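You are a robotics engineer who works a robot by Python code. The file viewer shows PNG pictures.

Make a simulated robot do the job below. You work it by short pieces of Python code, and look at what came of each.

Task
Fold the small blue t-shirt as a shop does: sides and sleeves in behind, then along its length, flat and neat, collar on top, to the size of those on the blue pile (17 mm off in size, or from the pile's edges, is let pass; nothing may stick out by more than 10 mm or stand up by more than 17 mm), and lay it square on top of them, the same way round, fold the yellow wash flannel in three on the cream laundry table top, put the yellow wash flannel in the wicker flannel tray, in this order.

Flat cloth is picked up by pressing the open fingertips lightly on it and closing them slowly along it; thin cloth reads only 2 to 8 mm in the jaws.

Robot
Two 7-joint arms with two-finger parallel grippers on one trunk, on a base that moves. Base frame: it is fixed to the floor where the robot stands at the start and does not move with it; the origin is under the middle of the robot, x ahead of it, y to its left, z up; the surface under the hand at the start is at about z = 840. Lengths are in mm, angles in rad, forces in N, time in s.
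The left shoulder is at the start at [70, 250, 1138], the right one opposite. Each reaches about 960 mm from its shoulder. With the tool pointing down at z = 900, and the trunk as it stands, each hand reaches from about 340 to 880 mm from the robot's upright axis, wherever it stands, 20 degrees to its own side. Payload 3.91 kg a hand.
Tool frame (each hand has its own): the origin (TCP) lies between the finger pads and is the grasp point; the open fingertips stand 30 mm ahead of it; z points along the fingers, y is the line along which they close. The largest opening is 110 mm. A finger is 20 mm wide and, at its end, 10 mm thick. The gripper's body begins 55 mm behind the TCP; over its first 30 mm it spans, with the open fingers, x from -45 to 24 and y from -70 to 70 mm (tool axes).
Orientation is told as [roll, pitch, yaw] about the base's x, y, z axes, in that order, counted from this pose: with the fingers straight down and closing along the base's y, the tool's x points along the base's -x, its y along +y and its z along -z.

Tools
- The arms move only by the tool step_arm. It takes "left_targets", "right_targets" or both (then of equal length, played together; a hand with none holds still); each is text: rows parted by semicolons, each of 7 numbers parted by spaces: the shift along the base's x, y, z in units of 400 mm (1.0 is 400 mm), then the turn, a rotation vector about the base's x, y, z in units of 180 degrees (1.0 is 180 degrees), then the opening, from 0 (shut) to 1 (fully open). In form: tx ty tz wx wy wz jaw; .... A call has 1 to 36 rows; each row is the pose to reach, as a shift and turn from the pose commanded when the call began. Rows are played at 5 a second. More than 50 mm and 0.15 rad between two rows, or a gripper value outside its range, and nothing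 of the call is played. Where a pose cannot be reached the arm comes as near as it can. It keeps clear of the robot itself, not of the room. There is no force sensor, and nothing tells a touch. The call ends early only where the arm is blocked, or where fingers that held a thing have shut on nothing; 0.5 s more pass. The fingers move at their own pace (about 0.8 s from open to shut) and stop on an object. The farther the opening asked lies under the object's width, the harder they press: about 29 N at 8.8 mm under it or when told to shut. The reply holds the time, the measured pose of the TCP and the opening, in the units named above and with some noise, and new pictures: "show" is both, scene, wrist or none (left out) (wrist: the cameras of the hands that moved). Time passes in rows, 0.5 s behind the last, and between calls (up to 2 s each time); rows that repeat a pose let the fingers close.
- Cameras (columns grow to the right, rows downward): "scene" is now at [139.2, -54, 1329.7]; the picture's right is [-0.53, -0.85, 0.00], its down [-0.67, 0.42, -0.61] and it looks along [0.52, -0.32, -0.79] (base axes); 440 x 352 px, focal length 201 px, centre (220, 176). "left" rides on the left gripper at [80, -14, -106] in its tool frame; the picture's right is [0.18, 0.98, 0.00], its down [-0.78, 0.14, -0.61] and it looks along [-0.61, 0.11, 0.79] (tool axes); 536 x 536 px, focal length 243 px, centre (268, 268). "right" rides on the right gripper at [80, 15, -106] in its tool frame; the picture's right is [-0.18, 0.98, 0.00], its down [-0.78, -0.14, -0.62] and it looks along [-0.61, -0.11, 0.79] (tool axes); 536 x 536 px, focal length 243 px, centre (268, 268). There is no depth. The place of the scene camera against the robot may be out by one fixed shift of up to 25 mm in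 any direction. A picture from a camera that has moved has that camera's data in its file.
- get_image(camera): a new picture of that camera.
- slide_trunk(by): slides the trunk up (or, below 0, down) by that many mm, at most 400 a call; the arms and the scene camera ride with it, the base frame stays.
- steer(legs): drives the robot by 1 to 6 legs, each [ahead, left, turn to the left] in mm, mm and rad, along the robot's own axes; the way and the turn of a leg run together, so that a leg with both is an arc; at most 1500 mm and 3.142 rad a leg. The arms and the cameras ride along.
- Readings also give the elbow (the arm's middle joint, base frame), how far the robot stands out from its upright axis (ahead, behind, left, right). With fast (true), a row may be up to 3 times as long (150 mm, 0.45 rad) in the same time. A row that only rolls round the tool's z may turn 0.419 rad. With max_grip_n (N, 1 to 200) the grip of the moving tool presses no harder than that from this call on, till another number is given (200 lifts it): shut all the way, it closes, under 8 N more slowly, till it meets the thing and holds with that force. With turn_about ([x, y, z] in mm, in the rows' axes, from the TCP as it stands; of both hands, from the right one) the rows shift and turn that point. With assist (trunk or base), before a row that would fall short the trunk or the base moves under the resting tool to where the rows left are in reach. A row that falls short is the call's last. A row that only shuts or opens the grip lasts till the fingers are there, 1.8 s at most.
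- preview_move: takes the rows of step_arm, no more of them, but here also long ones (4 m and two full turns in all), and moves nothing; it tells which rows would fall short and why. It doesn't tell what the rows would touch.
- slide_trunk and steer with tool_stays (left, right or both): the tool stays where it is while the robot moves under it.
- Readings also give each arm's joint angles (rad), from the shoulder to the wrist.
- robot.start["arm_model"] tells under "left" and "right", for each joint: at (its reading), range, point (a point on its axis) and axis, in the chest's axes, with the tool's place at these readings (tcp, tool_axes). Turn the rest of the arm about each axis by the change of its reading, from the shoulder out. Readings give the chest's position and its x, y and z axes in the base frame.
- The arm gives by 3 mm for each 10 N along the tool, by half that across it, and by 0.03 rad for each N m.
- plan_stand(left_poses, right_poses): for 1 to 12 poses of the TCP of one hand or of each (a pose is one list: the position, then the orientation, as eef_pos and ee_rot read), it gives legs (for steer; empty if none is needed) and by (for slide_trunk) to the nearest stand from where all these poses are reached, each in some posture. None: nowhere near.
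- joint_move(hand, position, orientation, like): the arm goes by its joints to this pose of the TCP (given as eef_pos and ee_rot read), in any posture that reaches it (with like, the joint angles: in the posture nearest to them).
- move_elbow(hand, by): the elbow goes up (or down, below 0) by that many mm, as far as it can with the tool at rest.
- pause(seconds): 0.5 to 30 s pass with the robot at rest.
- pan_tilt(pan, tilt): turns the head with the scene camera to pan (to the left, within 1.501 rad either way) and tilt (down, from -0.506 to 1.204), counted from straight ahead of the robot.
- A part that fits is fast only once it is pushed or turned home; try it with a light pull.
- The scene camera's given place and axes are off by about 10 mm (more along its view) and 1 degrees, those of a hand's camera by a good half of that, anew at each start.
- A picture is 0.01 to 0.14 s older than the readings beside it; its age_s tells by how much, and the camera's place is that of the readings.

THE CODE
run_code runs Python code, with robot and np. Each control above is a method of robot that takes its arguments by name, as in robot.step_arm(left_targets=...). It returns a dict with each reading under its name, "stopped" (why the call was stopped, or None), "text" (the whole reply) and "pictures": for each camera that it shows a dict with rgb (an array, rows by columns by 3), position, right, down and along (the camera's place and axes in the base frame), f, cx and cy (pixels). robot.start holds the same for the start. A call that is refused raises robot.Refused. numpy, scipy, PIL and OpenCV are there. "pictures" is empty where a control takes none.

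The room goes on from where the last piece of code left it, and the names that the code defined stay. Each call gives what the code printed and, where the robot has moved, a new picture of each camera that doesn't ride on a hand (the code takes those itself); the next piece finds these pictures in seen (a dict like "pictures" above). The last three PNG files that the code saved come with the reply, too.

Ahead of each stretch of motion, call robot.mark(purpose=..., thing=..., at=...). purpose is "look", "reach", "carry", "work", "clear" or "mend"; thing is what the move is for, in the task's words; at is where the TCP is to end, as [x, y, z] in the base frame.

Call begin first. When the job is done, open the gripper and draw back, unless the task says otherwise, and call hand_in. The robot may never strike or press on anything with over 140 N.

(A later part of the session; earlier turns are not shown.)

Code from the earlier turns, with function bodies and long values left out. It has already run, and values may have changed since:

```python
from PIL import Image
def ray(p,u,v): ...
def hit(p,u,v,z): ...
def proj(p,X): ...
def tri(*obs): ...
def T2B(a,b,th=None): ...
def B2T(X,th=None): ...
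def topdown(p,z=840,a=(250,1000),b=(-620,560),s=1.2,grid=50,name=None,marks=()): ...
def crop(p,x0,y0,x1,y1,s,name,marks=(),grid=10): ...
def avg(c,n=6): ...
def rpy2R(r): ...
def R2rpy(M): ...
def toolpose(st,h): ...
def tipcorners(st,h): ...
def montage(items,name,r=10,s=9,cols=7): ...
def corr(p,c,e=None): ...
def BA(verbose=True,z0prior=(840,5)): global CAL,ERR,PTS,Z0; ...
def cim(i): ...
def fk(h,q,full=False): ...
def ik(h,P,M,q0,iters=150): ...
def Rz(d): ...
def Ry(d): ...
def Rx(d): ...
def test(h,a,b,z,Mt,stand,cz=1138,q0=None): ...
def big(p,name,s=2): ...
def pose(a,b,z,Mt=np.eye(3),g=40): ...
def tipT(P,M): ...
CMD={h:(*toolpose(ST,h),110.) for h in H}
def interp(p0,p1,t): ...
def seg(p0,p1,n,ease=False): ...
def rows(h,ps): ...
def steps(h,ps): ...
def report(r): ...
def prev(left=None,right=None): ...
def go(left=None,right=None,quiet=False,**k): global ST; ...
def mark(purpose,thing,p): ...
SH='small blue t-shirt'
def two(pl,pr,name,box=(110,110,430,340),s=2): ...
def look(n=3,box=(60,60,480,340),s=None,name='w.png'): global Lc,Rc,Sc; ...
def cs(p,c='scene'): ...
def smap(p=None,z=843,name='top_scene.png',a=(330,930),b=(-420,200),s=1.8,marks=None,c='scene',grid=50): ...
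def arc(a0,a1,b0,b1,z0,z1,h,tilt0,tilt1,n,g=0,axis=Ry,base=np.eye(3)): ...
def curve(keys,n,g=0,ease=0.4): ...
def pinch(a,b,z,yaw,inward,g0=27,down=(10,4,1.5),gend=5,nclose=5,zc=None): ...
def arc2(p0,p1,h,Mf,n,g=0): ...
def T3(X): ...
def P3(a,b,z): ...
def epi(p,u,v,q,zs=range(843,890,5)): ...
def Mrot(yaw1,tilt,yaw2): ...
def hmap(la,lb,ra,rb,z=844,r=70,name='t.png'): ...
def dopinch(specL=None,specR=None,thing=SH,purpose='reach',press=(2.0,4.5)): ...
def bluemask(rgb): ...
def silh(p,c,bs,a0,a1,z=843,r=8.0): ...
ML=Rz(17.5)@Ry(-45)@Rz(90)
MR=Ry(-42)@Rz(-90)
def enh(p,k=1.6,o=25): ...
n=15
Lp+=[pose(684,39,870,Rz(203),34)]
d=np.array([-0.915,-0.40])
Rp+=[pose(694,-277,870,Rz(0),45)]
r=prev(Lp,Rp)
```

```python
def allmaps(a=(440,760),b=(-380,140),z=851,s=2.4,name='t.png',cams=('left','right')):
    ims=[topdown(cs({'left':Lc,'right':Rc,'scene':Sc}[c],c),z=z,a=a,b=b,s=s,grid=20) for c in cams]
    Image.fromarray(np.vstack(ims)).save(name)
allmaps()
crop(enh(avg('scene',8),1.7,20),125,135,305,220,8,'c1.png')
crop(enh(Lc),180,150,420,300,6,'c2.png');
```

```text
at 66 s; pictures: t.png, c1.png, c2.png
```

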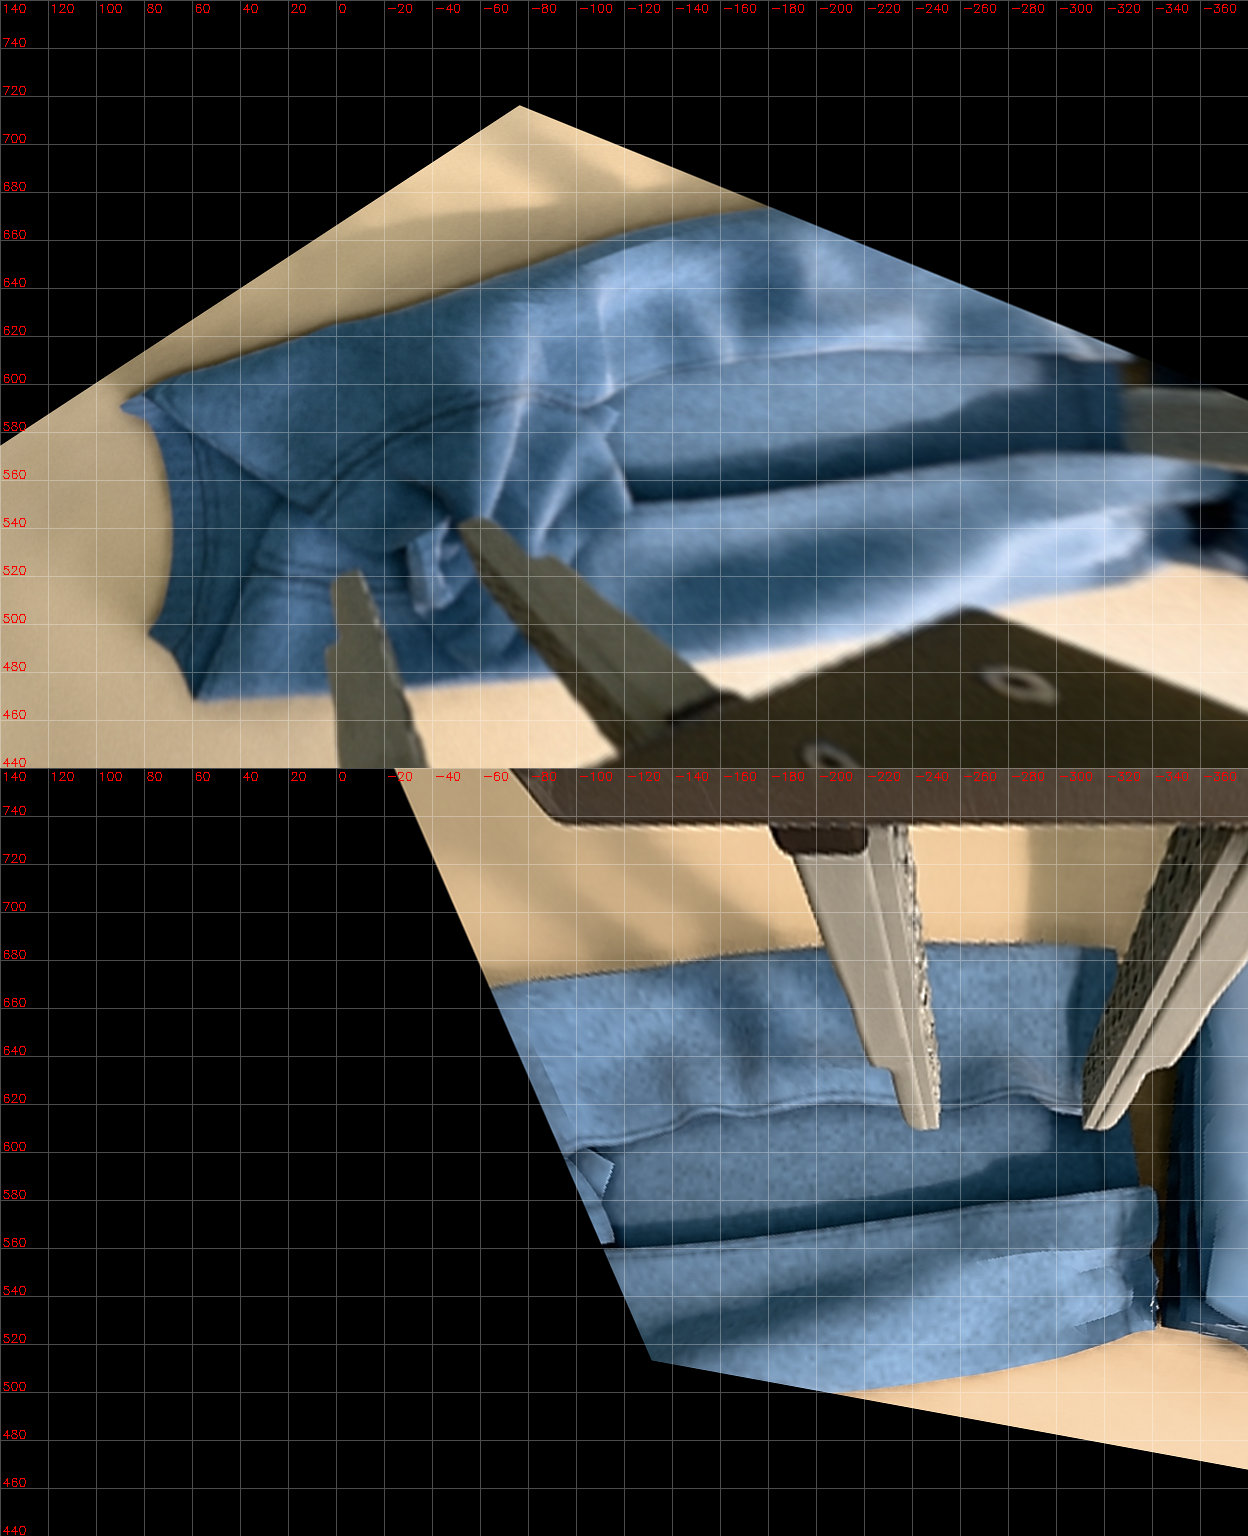

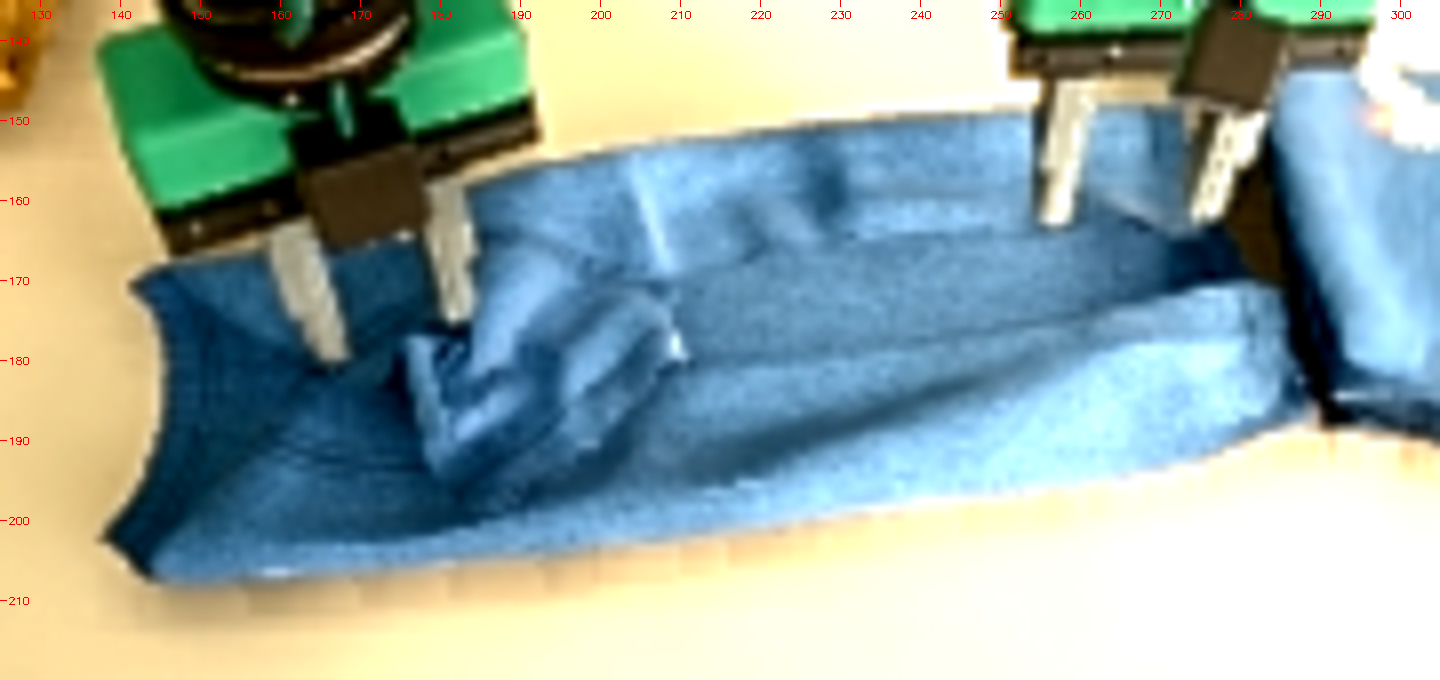

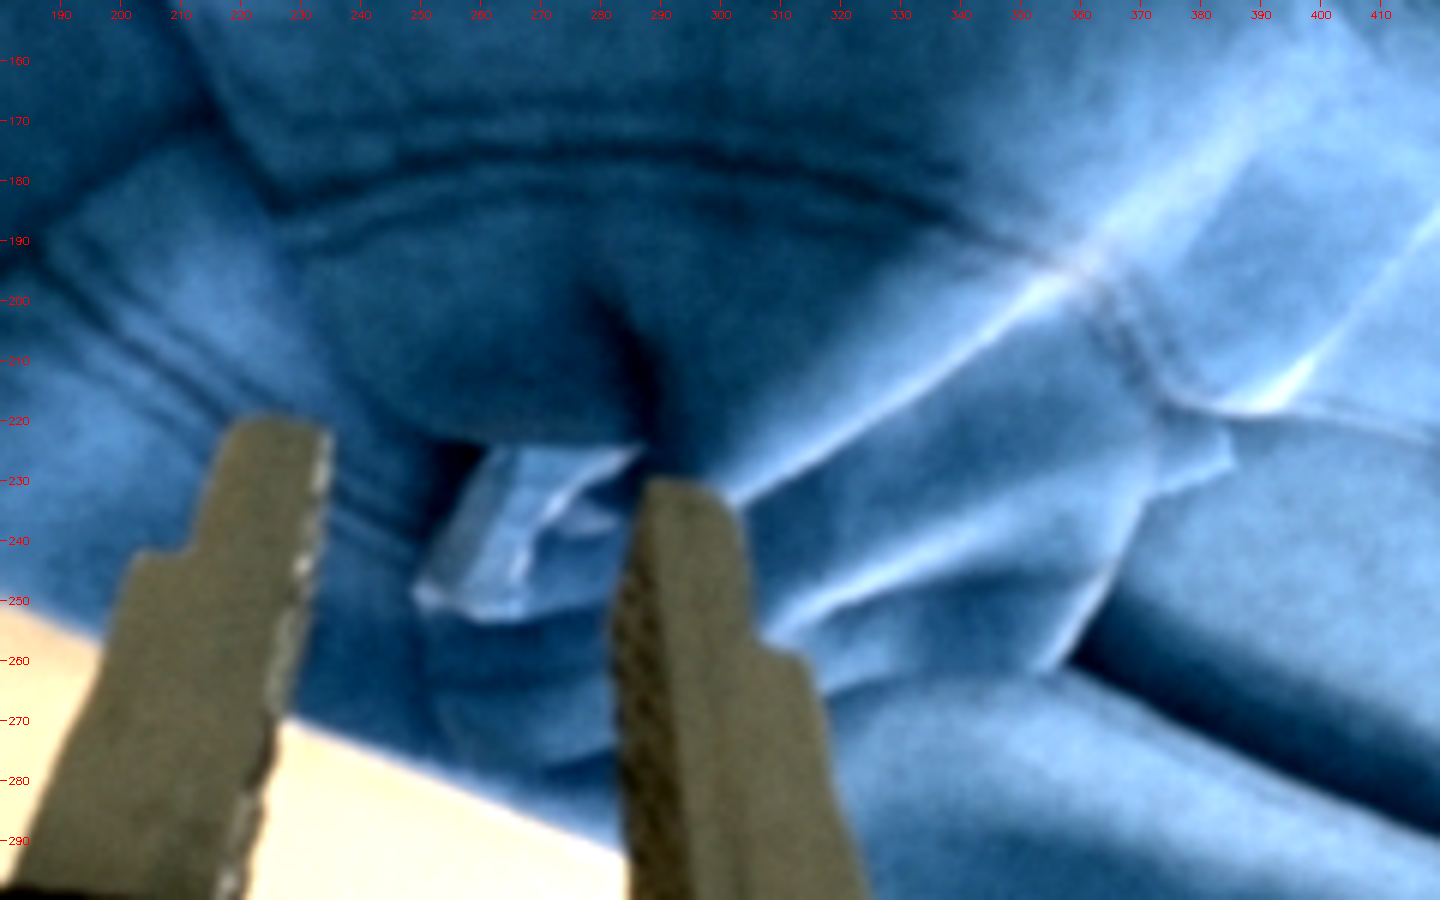

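```python
S8=avg('scene',10);L8=avg('left',8)
Sq,Lq=cs(S8),cs(L8,'left')
m=[]
for u,v in [(262,225),(287,224),(250,249),(266,253),(355,261)]: m+=epi(Lq,u,v,Sq,range(850,891,10));print([T3(hit(Lq,u,v,z)).tolist() for z in (850,860,870,880,890)])
crop(enh(S8,1.8,20),160,155,225,205,20,'c1.png',marks=m,grid=5)
crop(enh(L8,1.8),230,190,330,290,10,'c2.png');
```

```text
[[532.2, -30.0, 850.0], [537.1, -27.2, 860.0], [541.9, -24.5, 870.0], [546.7, -21.7, 880.0], [551.5, -19.0, 890.0]]
[[544.6, -47.0, 850.0], [548.8, -43.3, 860.0], [552.9, -39.6, 870.0], [557.1, -35.9, 880.0], [561.2, -32.2, 890.0]]
[[505.6, -34.1, 850.0], [511.9, -31.1, 860.0], [518.1, -28.1, 870.0], [524.4, -25.1, 880.0], [530.7, -22.1, 890.0]]
[[509.9, -48.5, 850.0], [515.9, -44.8, 860.0], [522.0, -41.0, 870.0], [528.0, -37.2, 880.0], [534.1, -33.4, 890.0]]
[[548.3, -123.1, 850.0], [552.3, -115.2, 860.0], [556.2, -107.3, 870.0], [560.2, -99.4, 880.0], [564.1, -91.6, 890.0]]
at 66 s; pictures: c1.png, c2.png
```

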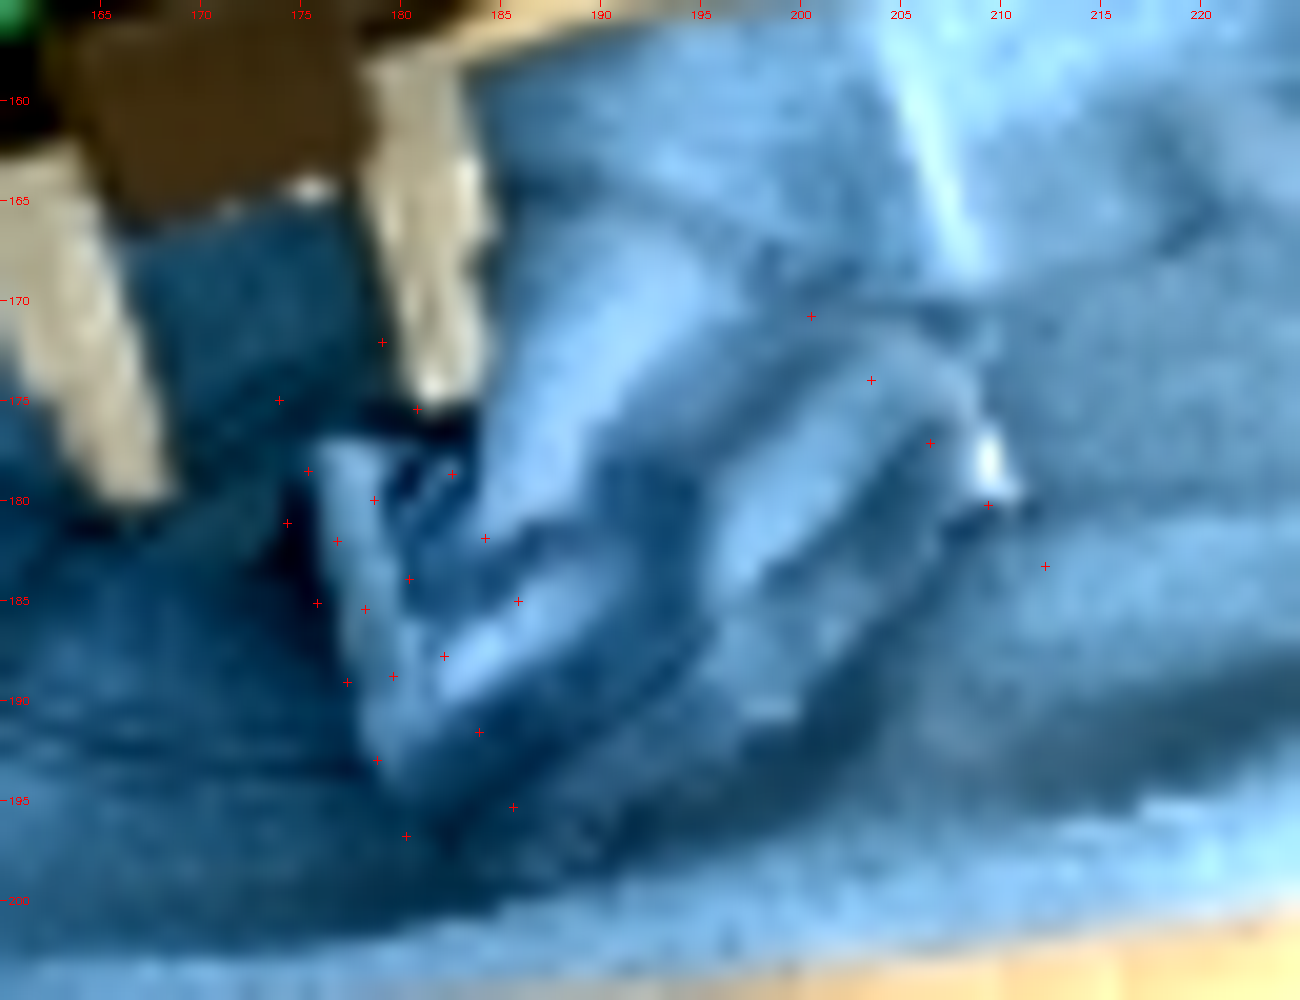

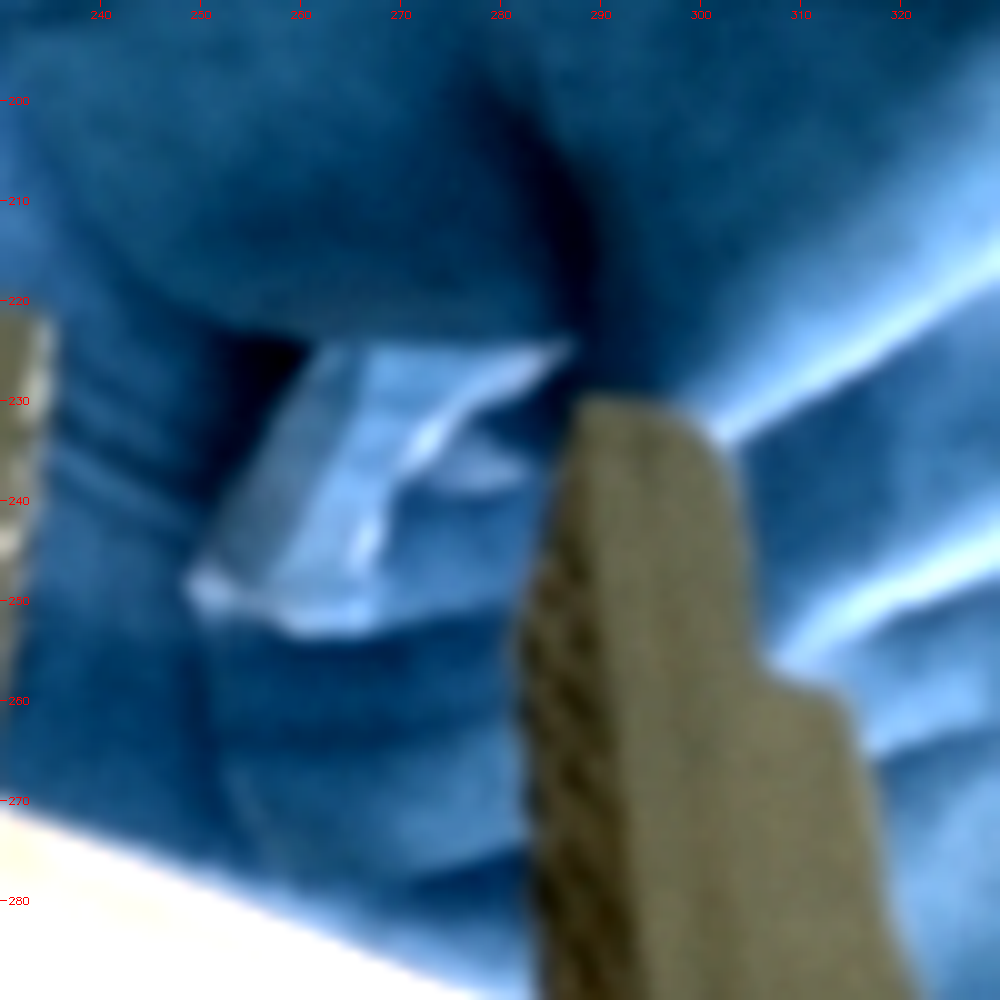

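```python
Lp=seg(CMD['left'],pose(543,-33,892,Rz(116),40),11)
r=prev(Lp)
if 'every row' in r['text']:
    mark('mend',SH,Lp[-1])
    go(Lp)
    L9=avg('left',8);big(L9,'left.png')
    Lq9=cs(L9,'left');m=[]
    for u,v in [(262,225),(287,224),(250,249),(266,253)]: m+=epi(Lq,u,v,Lq9,range(850,891,10))
    crop(enh(L9,1.6),190,150,350,310,7,'c2.png',marks=m)
    crop(enh(avg('scene',8),1.7,20),125,135,305,220,8,'c1.png')
```

```text
left 11 [1.298 0.138]
every row is in reach
left tip [542.2 -32.5 892.3] cmd [543. -33. 892.] roterr [0.1 0.3 0.1] gap 38.7 q [ 1.73  0.52 -1.82  1.98 -1.51  1.37  0.31]
right tip [ 596.3 -276.1  896.3] cmd [ 598. -277.  895.] roterr [-0.1  0.1 -0.2] gap 43.4 q [ 1.96  0.64 -2.11  1.91 -1.37  1.19 -1.98]
t 69.5 stopped None chest [0.5, -126.6, 1136.7]
at 69 s; pictures: scene, left.png, c2.png, c1.png
```

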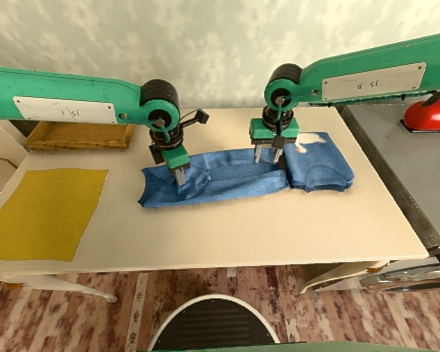

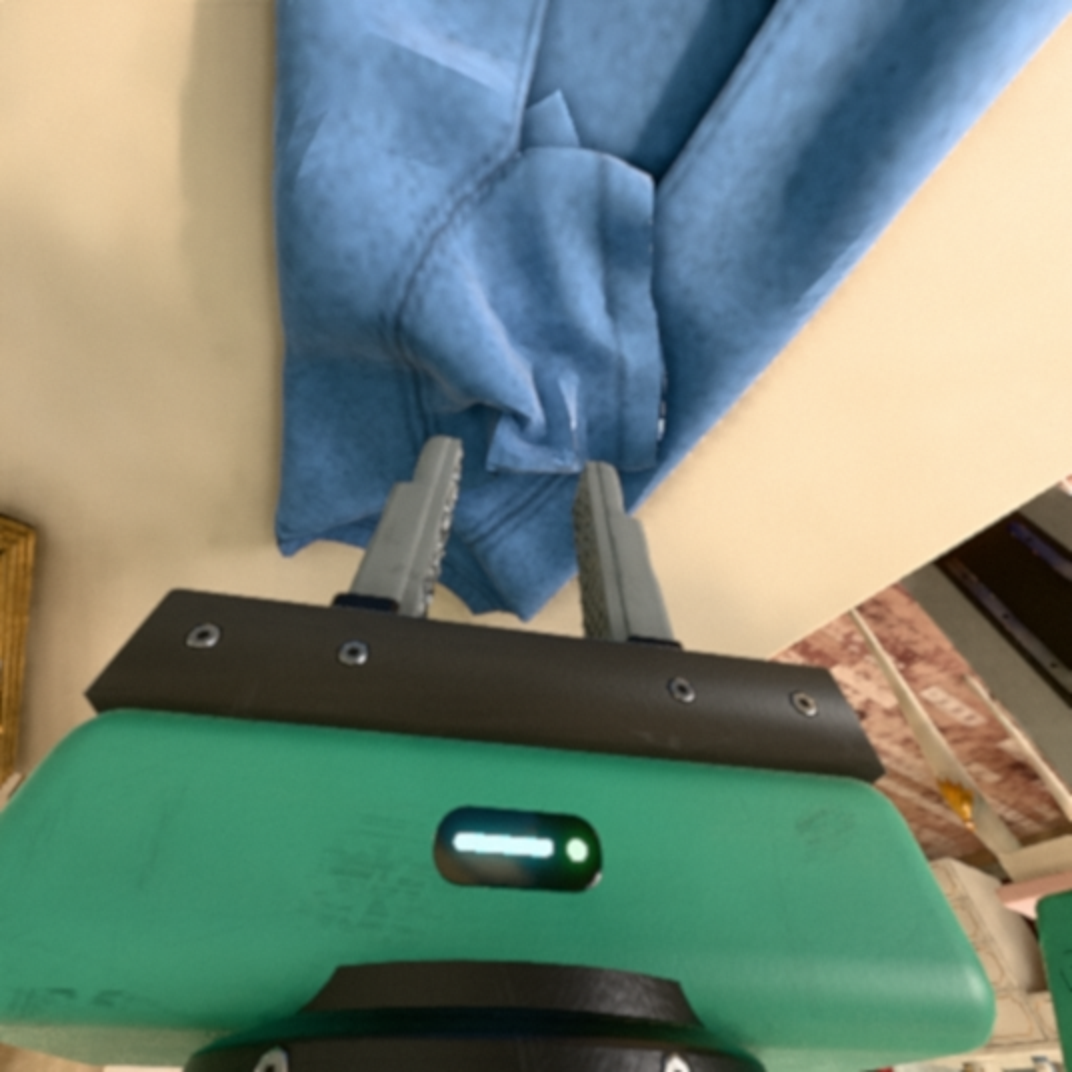

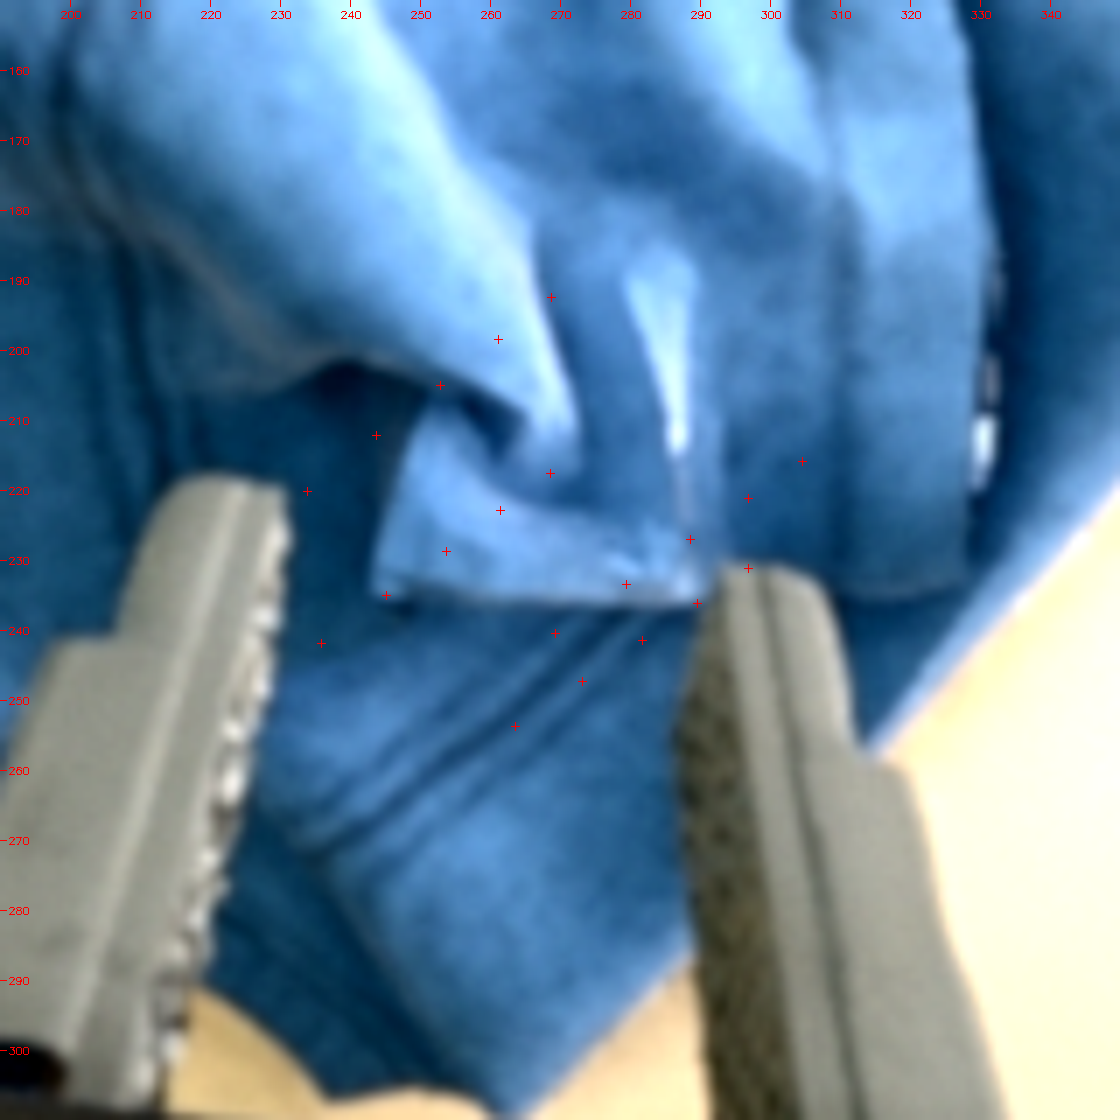

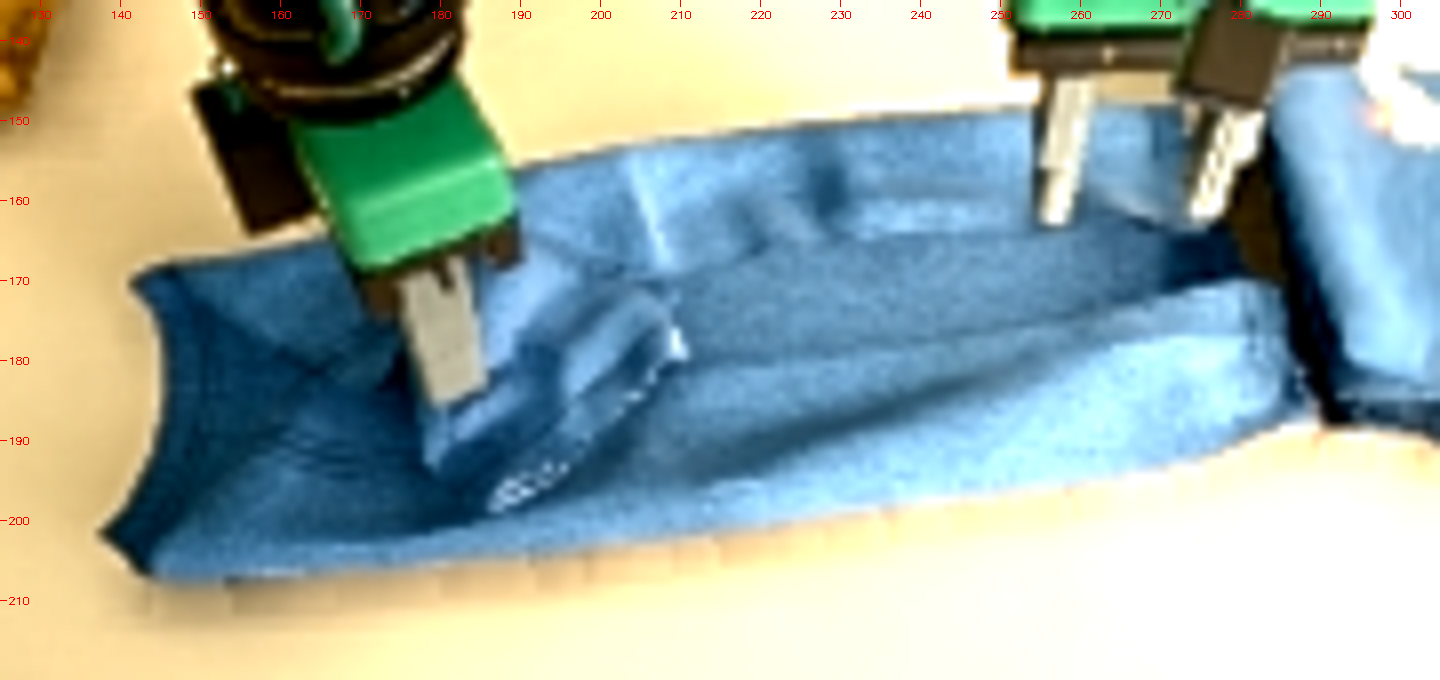

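```python
S9=avg('scene',10);Sq9=cs(S9)
pts9=[(328,234),(331,212),(330,185),(327,90),(290,236),(318,250),(345,205),(400,160)]
for u,v in pts9: print((u,v),[T3(hit(Lq9,u,v,z)).tolist() for z in (850,855,860,865,870)])
m1=[];m2=[]
for u,v in [(328,234),(327,90),(331,212)]:
    m1+=epi(Lq9,u,v,Lq,range(850,876,5));m2+=epi(Lq9,u,v,Sq9,range(850,876,5))
crop(enh(L8,1.8),230,210,380,300,9,'c2.png',marks=m1)
crop(enh(S9,1.8,20),160,165,225,215,20,'c1.png',marks=m2,grid=5)
print(silh(S9,'scene',[40,20,0,-20,-40,-60,-80,-100],430,560))
print(silh(L9,'left',[-20,-40,-60,-80,-100,-140],430,560))
print(silh(L8,'left',[40,20,-20,-40,-60,-80],445,560))
```

```text
(328, 234) [[482.5, -47.7, 850.0], [485.5, -49.3, 855.0], [488.4, -50.9, 860.0], [491.3, -52.5, 865.0], [494.3, -54.1, 870.0]]
(331, 212) [[495.2, -63.6, 850.0], [497.8, -64.7, 855.0], [500.4, -65.9, 860.0], [503.0, -67.0, 865.0], [505.5, -68.2, 870.0]]
(330, 185) [[511.6, -78.5, 850.0], [513.7, -79.2, 855.0], [515.8, -79.9, 860.0], [517.9, -80.6, 865.0], [520.1, -81.4, 870.0]]
(327, 90) [[554.1, -117.6, 850.0], [555.0, -117.2, 855.0], [556.0, -116.9, 860.0], [556.9, -116.5, 865.0], [557.8, -116.1, 870.0]]
(290, 236) [[507.2, -27.0, 850.0], [509.4, -29.1, 855.0], [511.7, -31.3, 860.0], [513.9, -33.5, 865.0], [516.2, -35.7, 870.0]]
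(318, 250) [[477.8, -30.6, 850.0], [480.9, -32.7, 855.0], [483.9, -34.8, 860.0], [487.0, -36.9, 865.0], [490.1, -38.9, 870.0]]
(345, 205) [[490.8, -74.3, 850.0], [493.5, -75.1, 855.0], [496.2, -76.0, 860.0], [498.9, -76.8, 865.0], [501.6, -77.7, 870.0]]
(400, 160) [[485.2, -119.8, 850.0], [488.1, -119.3, 855.0], [491.0, -118.9, 860.0], [493.8, -118.5, 865.0], [496.7, -118.0, 870.0]]
[(40, 476.2, 474.1), (20, 477.2, 475.1), (0, 478.8, 476.6), (-20, 479.8, 477.6), (-40, 482.0, 479.8), (-60, 483.0, 480.8), (-80, 484.8, 482.6), (-100, 487.5, 485.3)]
[(-20, 468.5, 473.8), (-40, 470.8, 476.0), (-60, 472.5, 477.6), (-80, 473.8, 478.8), (-100, 476.0, 480.9), (-140, 480.8, 485.4)]
[(40, 462.0, 469.5), (20, 462.8, 470.2), (-20, 488.8, 494.7), (-40, 466.8, 473.9), (-60, 468.5, 475.6), (-80, 470.0, 477.0)]
at 69 s; pictures: c2.png, c1.png
```

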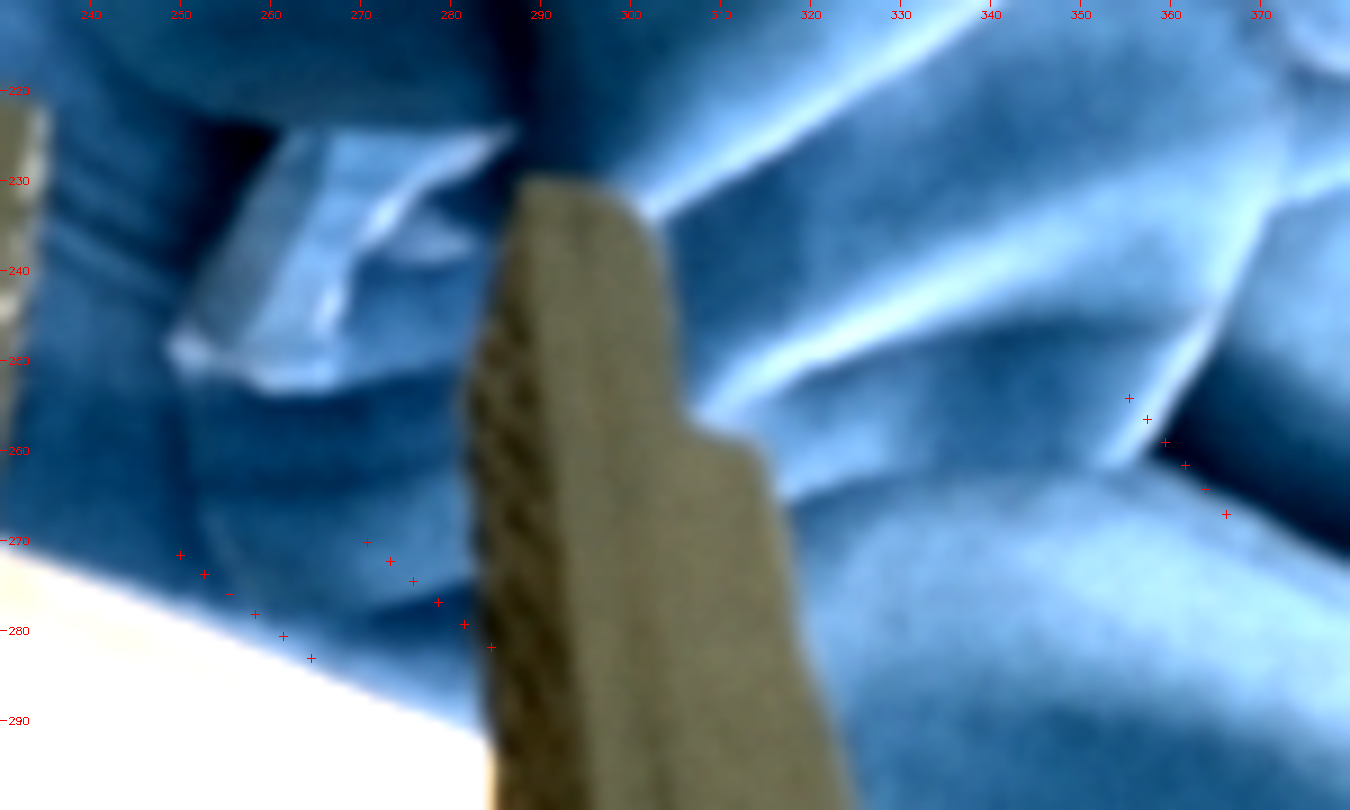

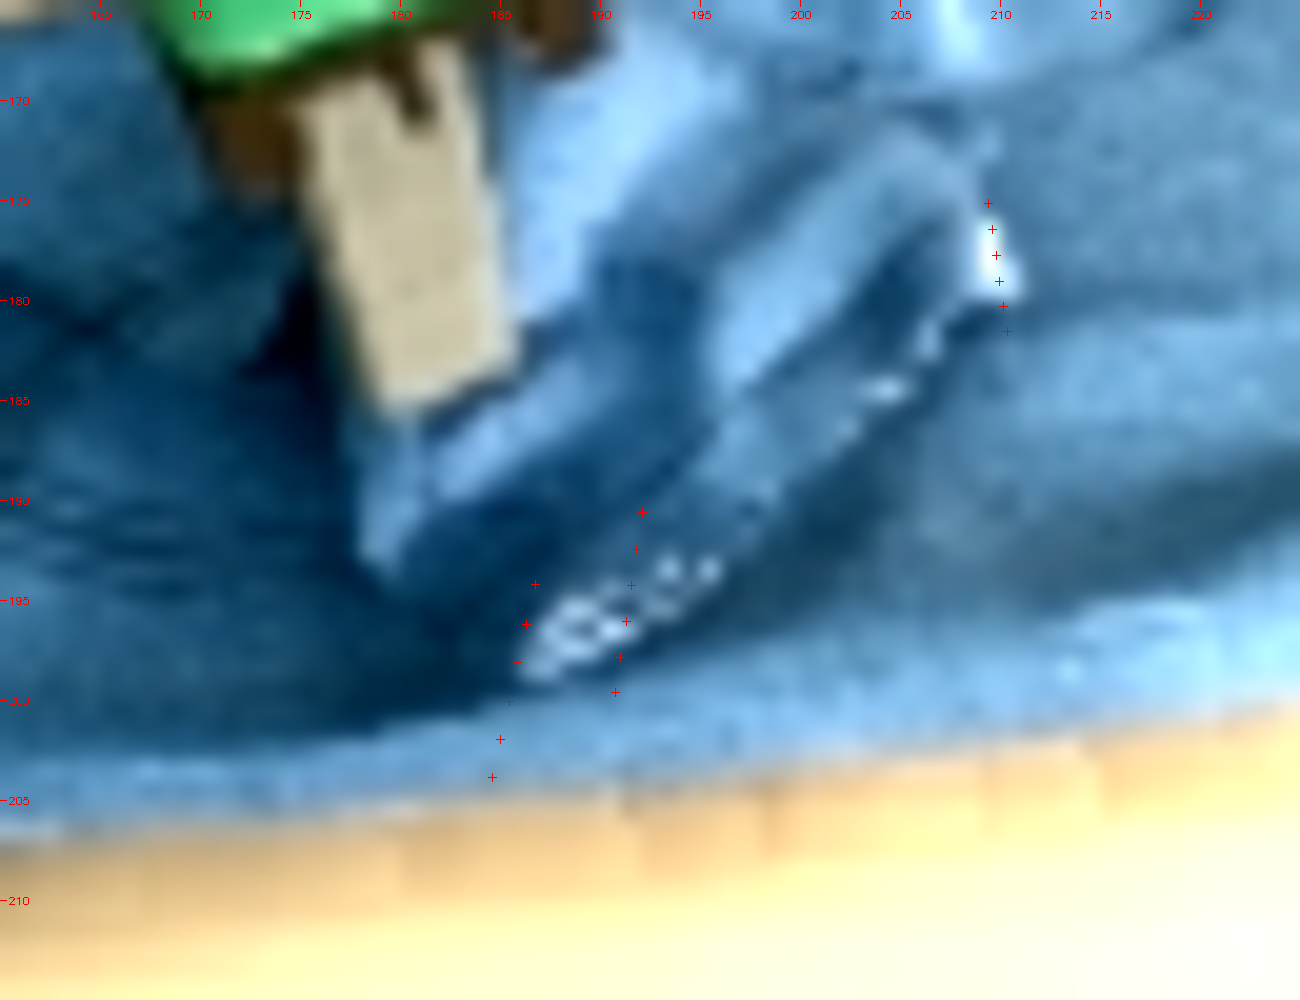

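```python
Lp=seg(CMD['left'],pose(508.3,-54.3,876,Rz(134),30),4)
Lp+=pinch(508.3,-54.3,856,134,224,g0=30,down=(9,3),gend=4,nclose=5)
e=tipT(*Lp[-1][:2]);print(e)
Lp+=[pose(e[0]+2,e[1]+2,864,Rz(134),0),pose(e[0]+8,e[1]+5,878,Rz(132),0),pose(e[0]+18,e[1]+10,895,Rz(128),0)]
r=prev(Lp)
if 'every row' in r['text']:
    mark('mend',SH,Lp[-1])
    go(Lp)
    look();big(Lc,'left.png');crop(enh(Sc,1.7,20),125,135,305,220,8,'c1.png')
```

```text
[498.9485826  -63.33055882 856.        ]
left 16 [20.347  0.079]
every row is in reach
left tip [515.3 -53.  896.3] cmd [516.9 -53.3 895. ] roterr [0.  0.2 0.2] gap 1.9 q [ 1.74  0.48 -1.8   2.03 -1.5   1.37  0.61]
right tip [ 596.1 -276.1  896.3] cmd [ 598. -277.  895.] roterr [-0.1  0.1 -0.2] gap 43.4 q [ 1.96  0.64 -2.11  1.91 -1.37  1.2  -1.98]
t 73.7 stopped None chest [0.5, -126.2, 1135.3]
at 75 s; pictures: scene, w.png, left.png, c1.png
```

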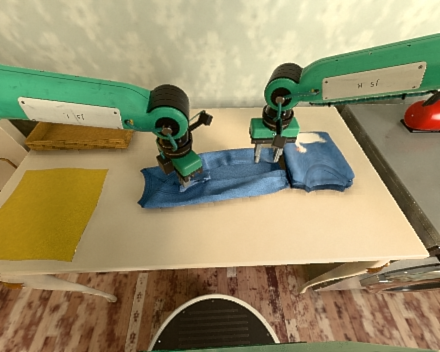

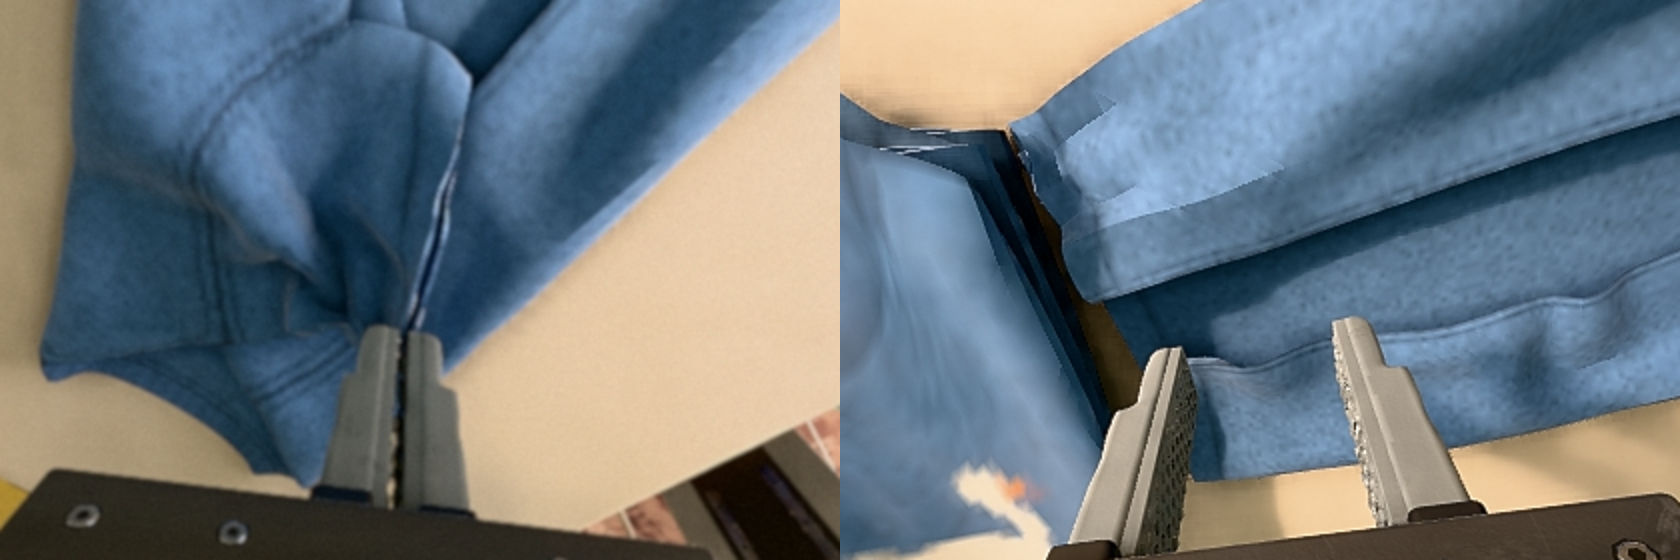

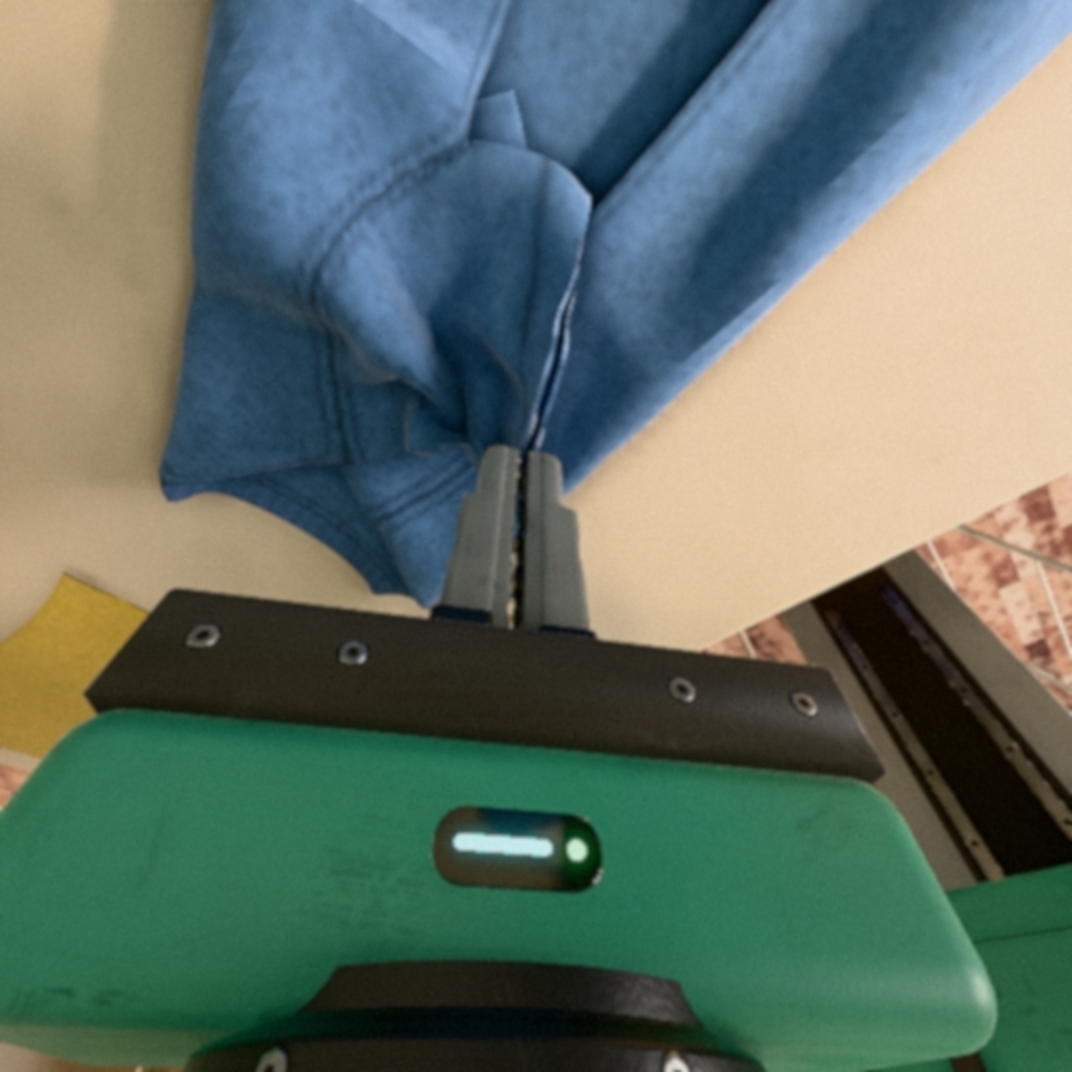

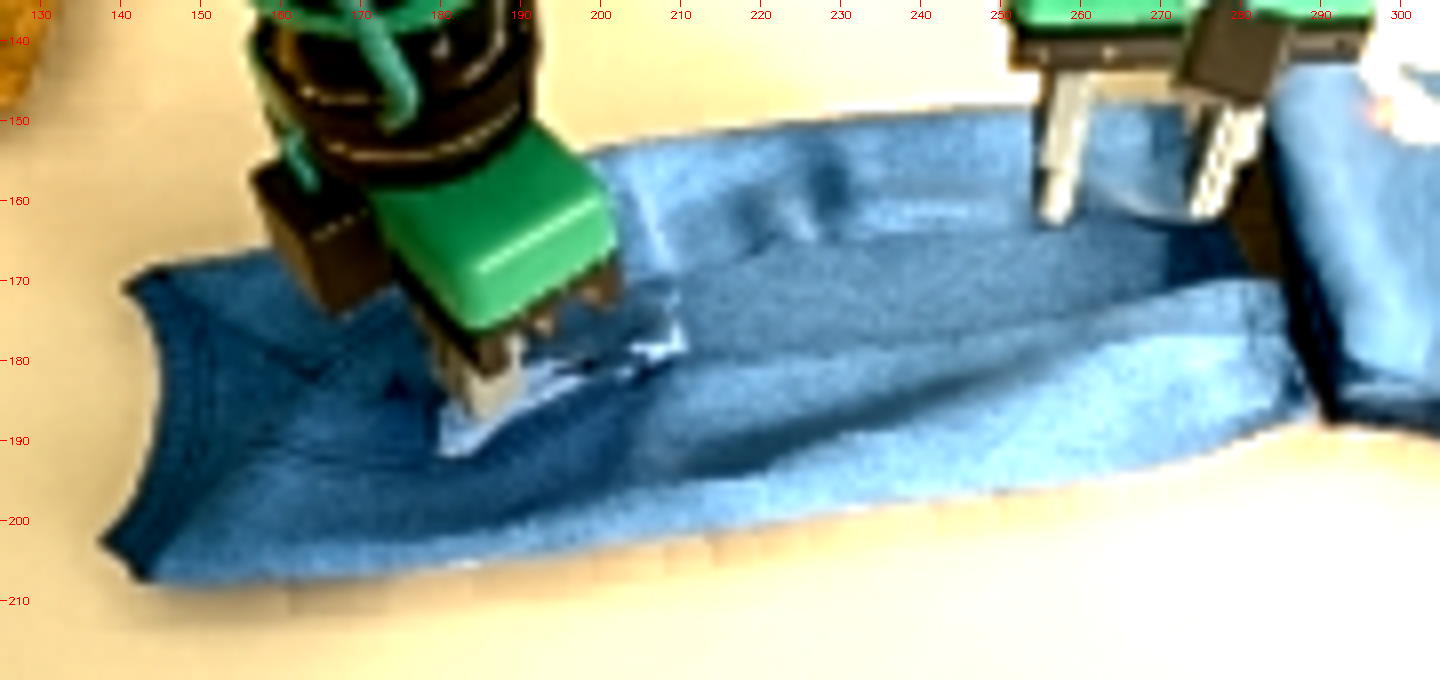

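```python
Lp=curve([(516.9,-53.3,895,0,0,128),(560,-42,945,-8,0,115),(620,-28,978,-16,0,103),(662,-18,985,-20,0,99)],10)
r=prev(Lp)
if 'every row' in r['text']:
    mark('mend',SH,Lp[-1])
    go(Lp)
    look();big(Lc,'left.png');crop(enh(Sc,1.7,20),125,95,305,220,7,'c1.png');big(Rc,'right.png')
```

```text
left 10 [22.6    0.085]
every row is in reach
left tip [661.4 -17.2 985.9] cmd [662. -18. 985.] roterr [0.  0.1 0.1] gap 1.9 q [ 1.68  0.63 -1.58  1.66 -1.29  1.32 -0.42]
right tip [ 596.3 -276.   896.3] cmd [ 598. -277.  895.] roterr [-0.1  0.1 -0.2] gap 43.4 q [ 1.96  0.64 -2.11  1.91 -1.37  1.19 -1.98]
t 78.6 stopped None chest [0.8, -126.2, 1137.2]
at 79 s; pictures: scene, left.png, c1.png, right.png
```

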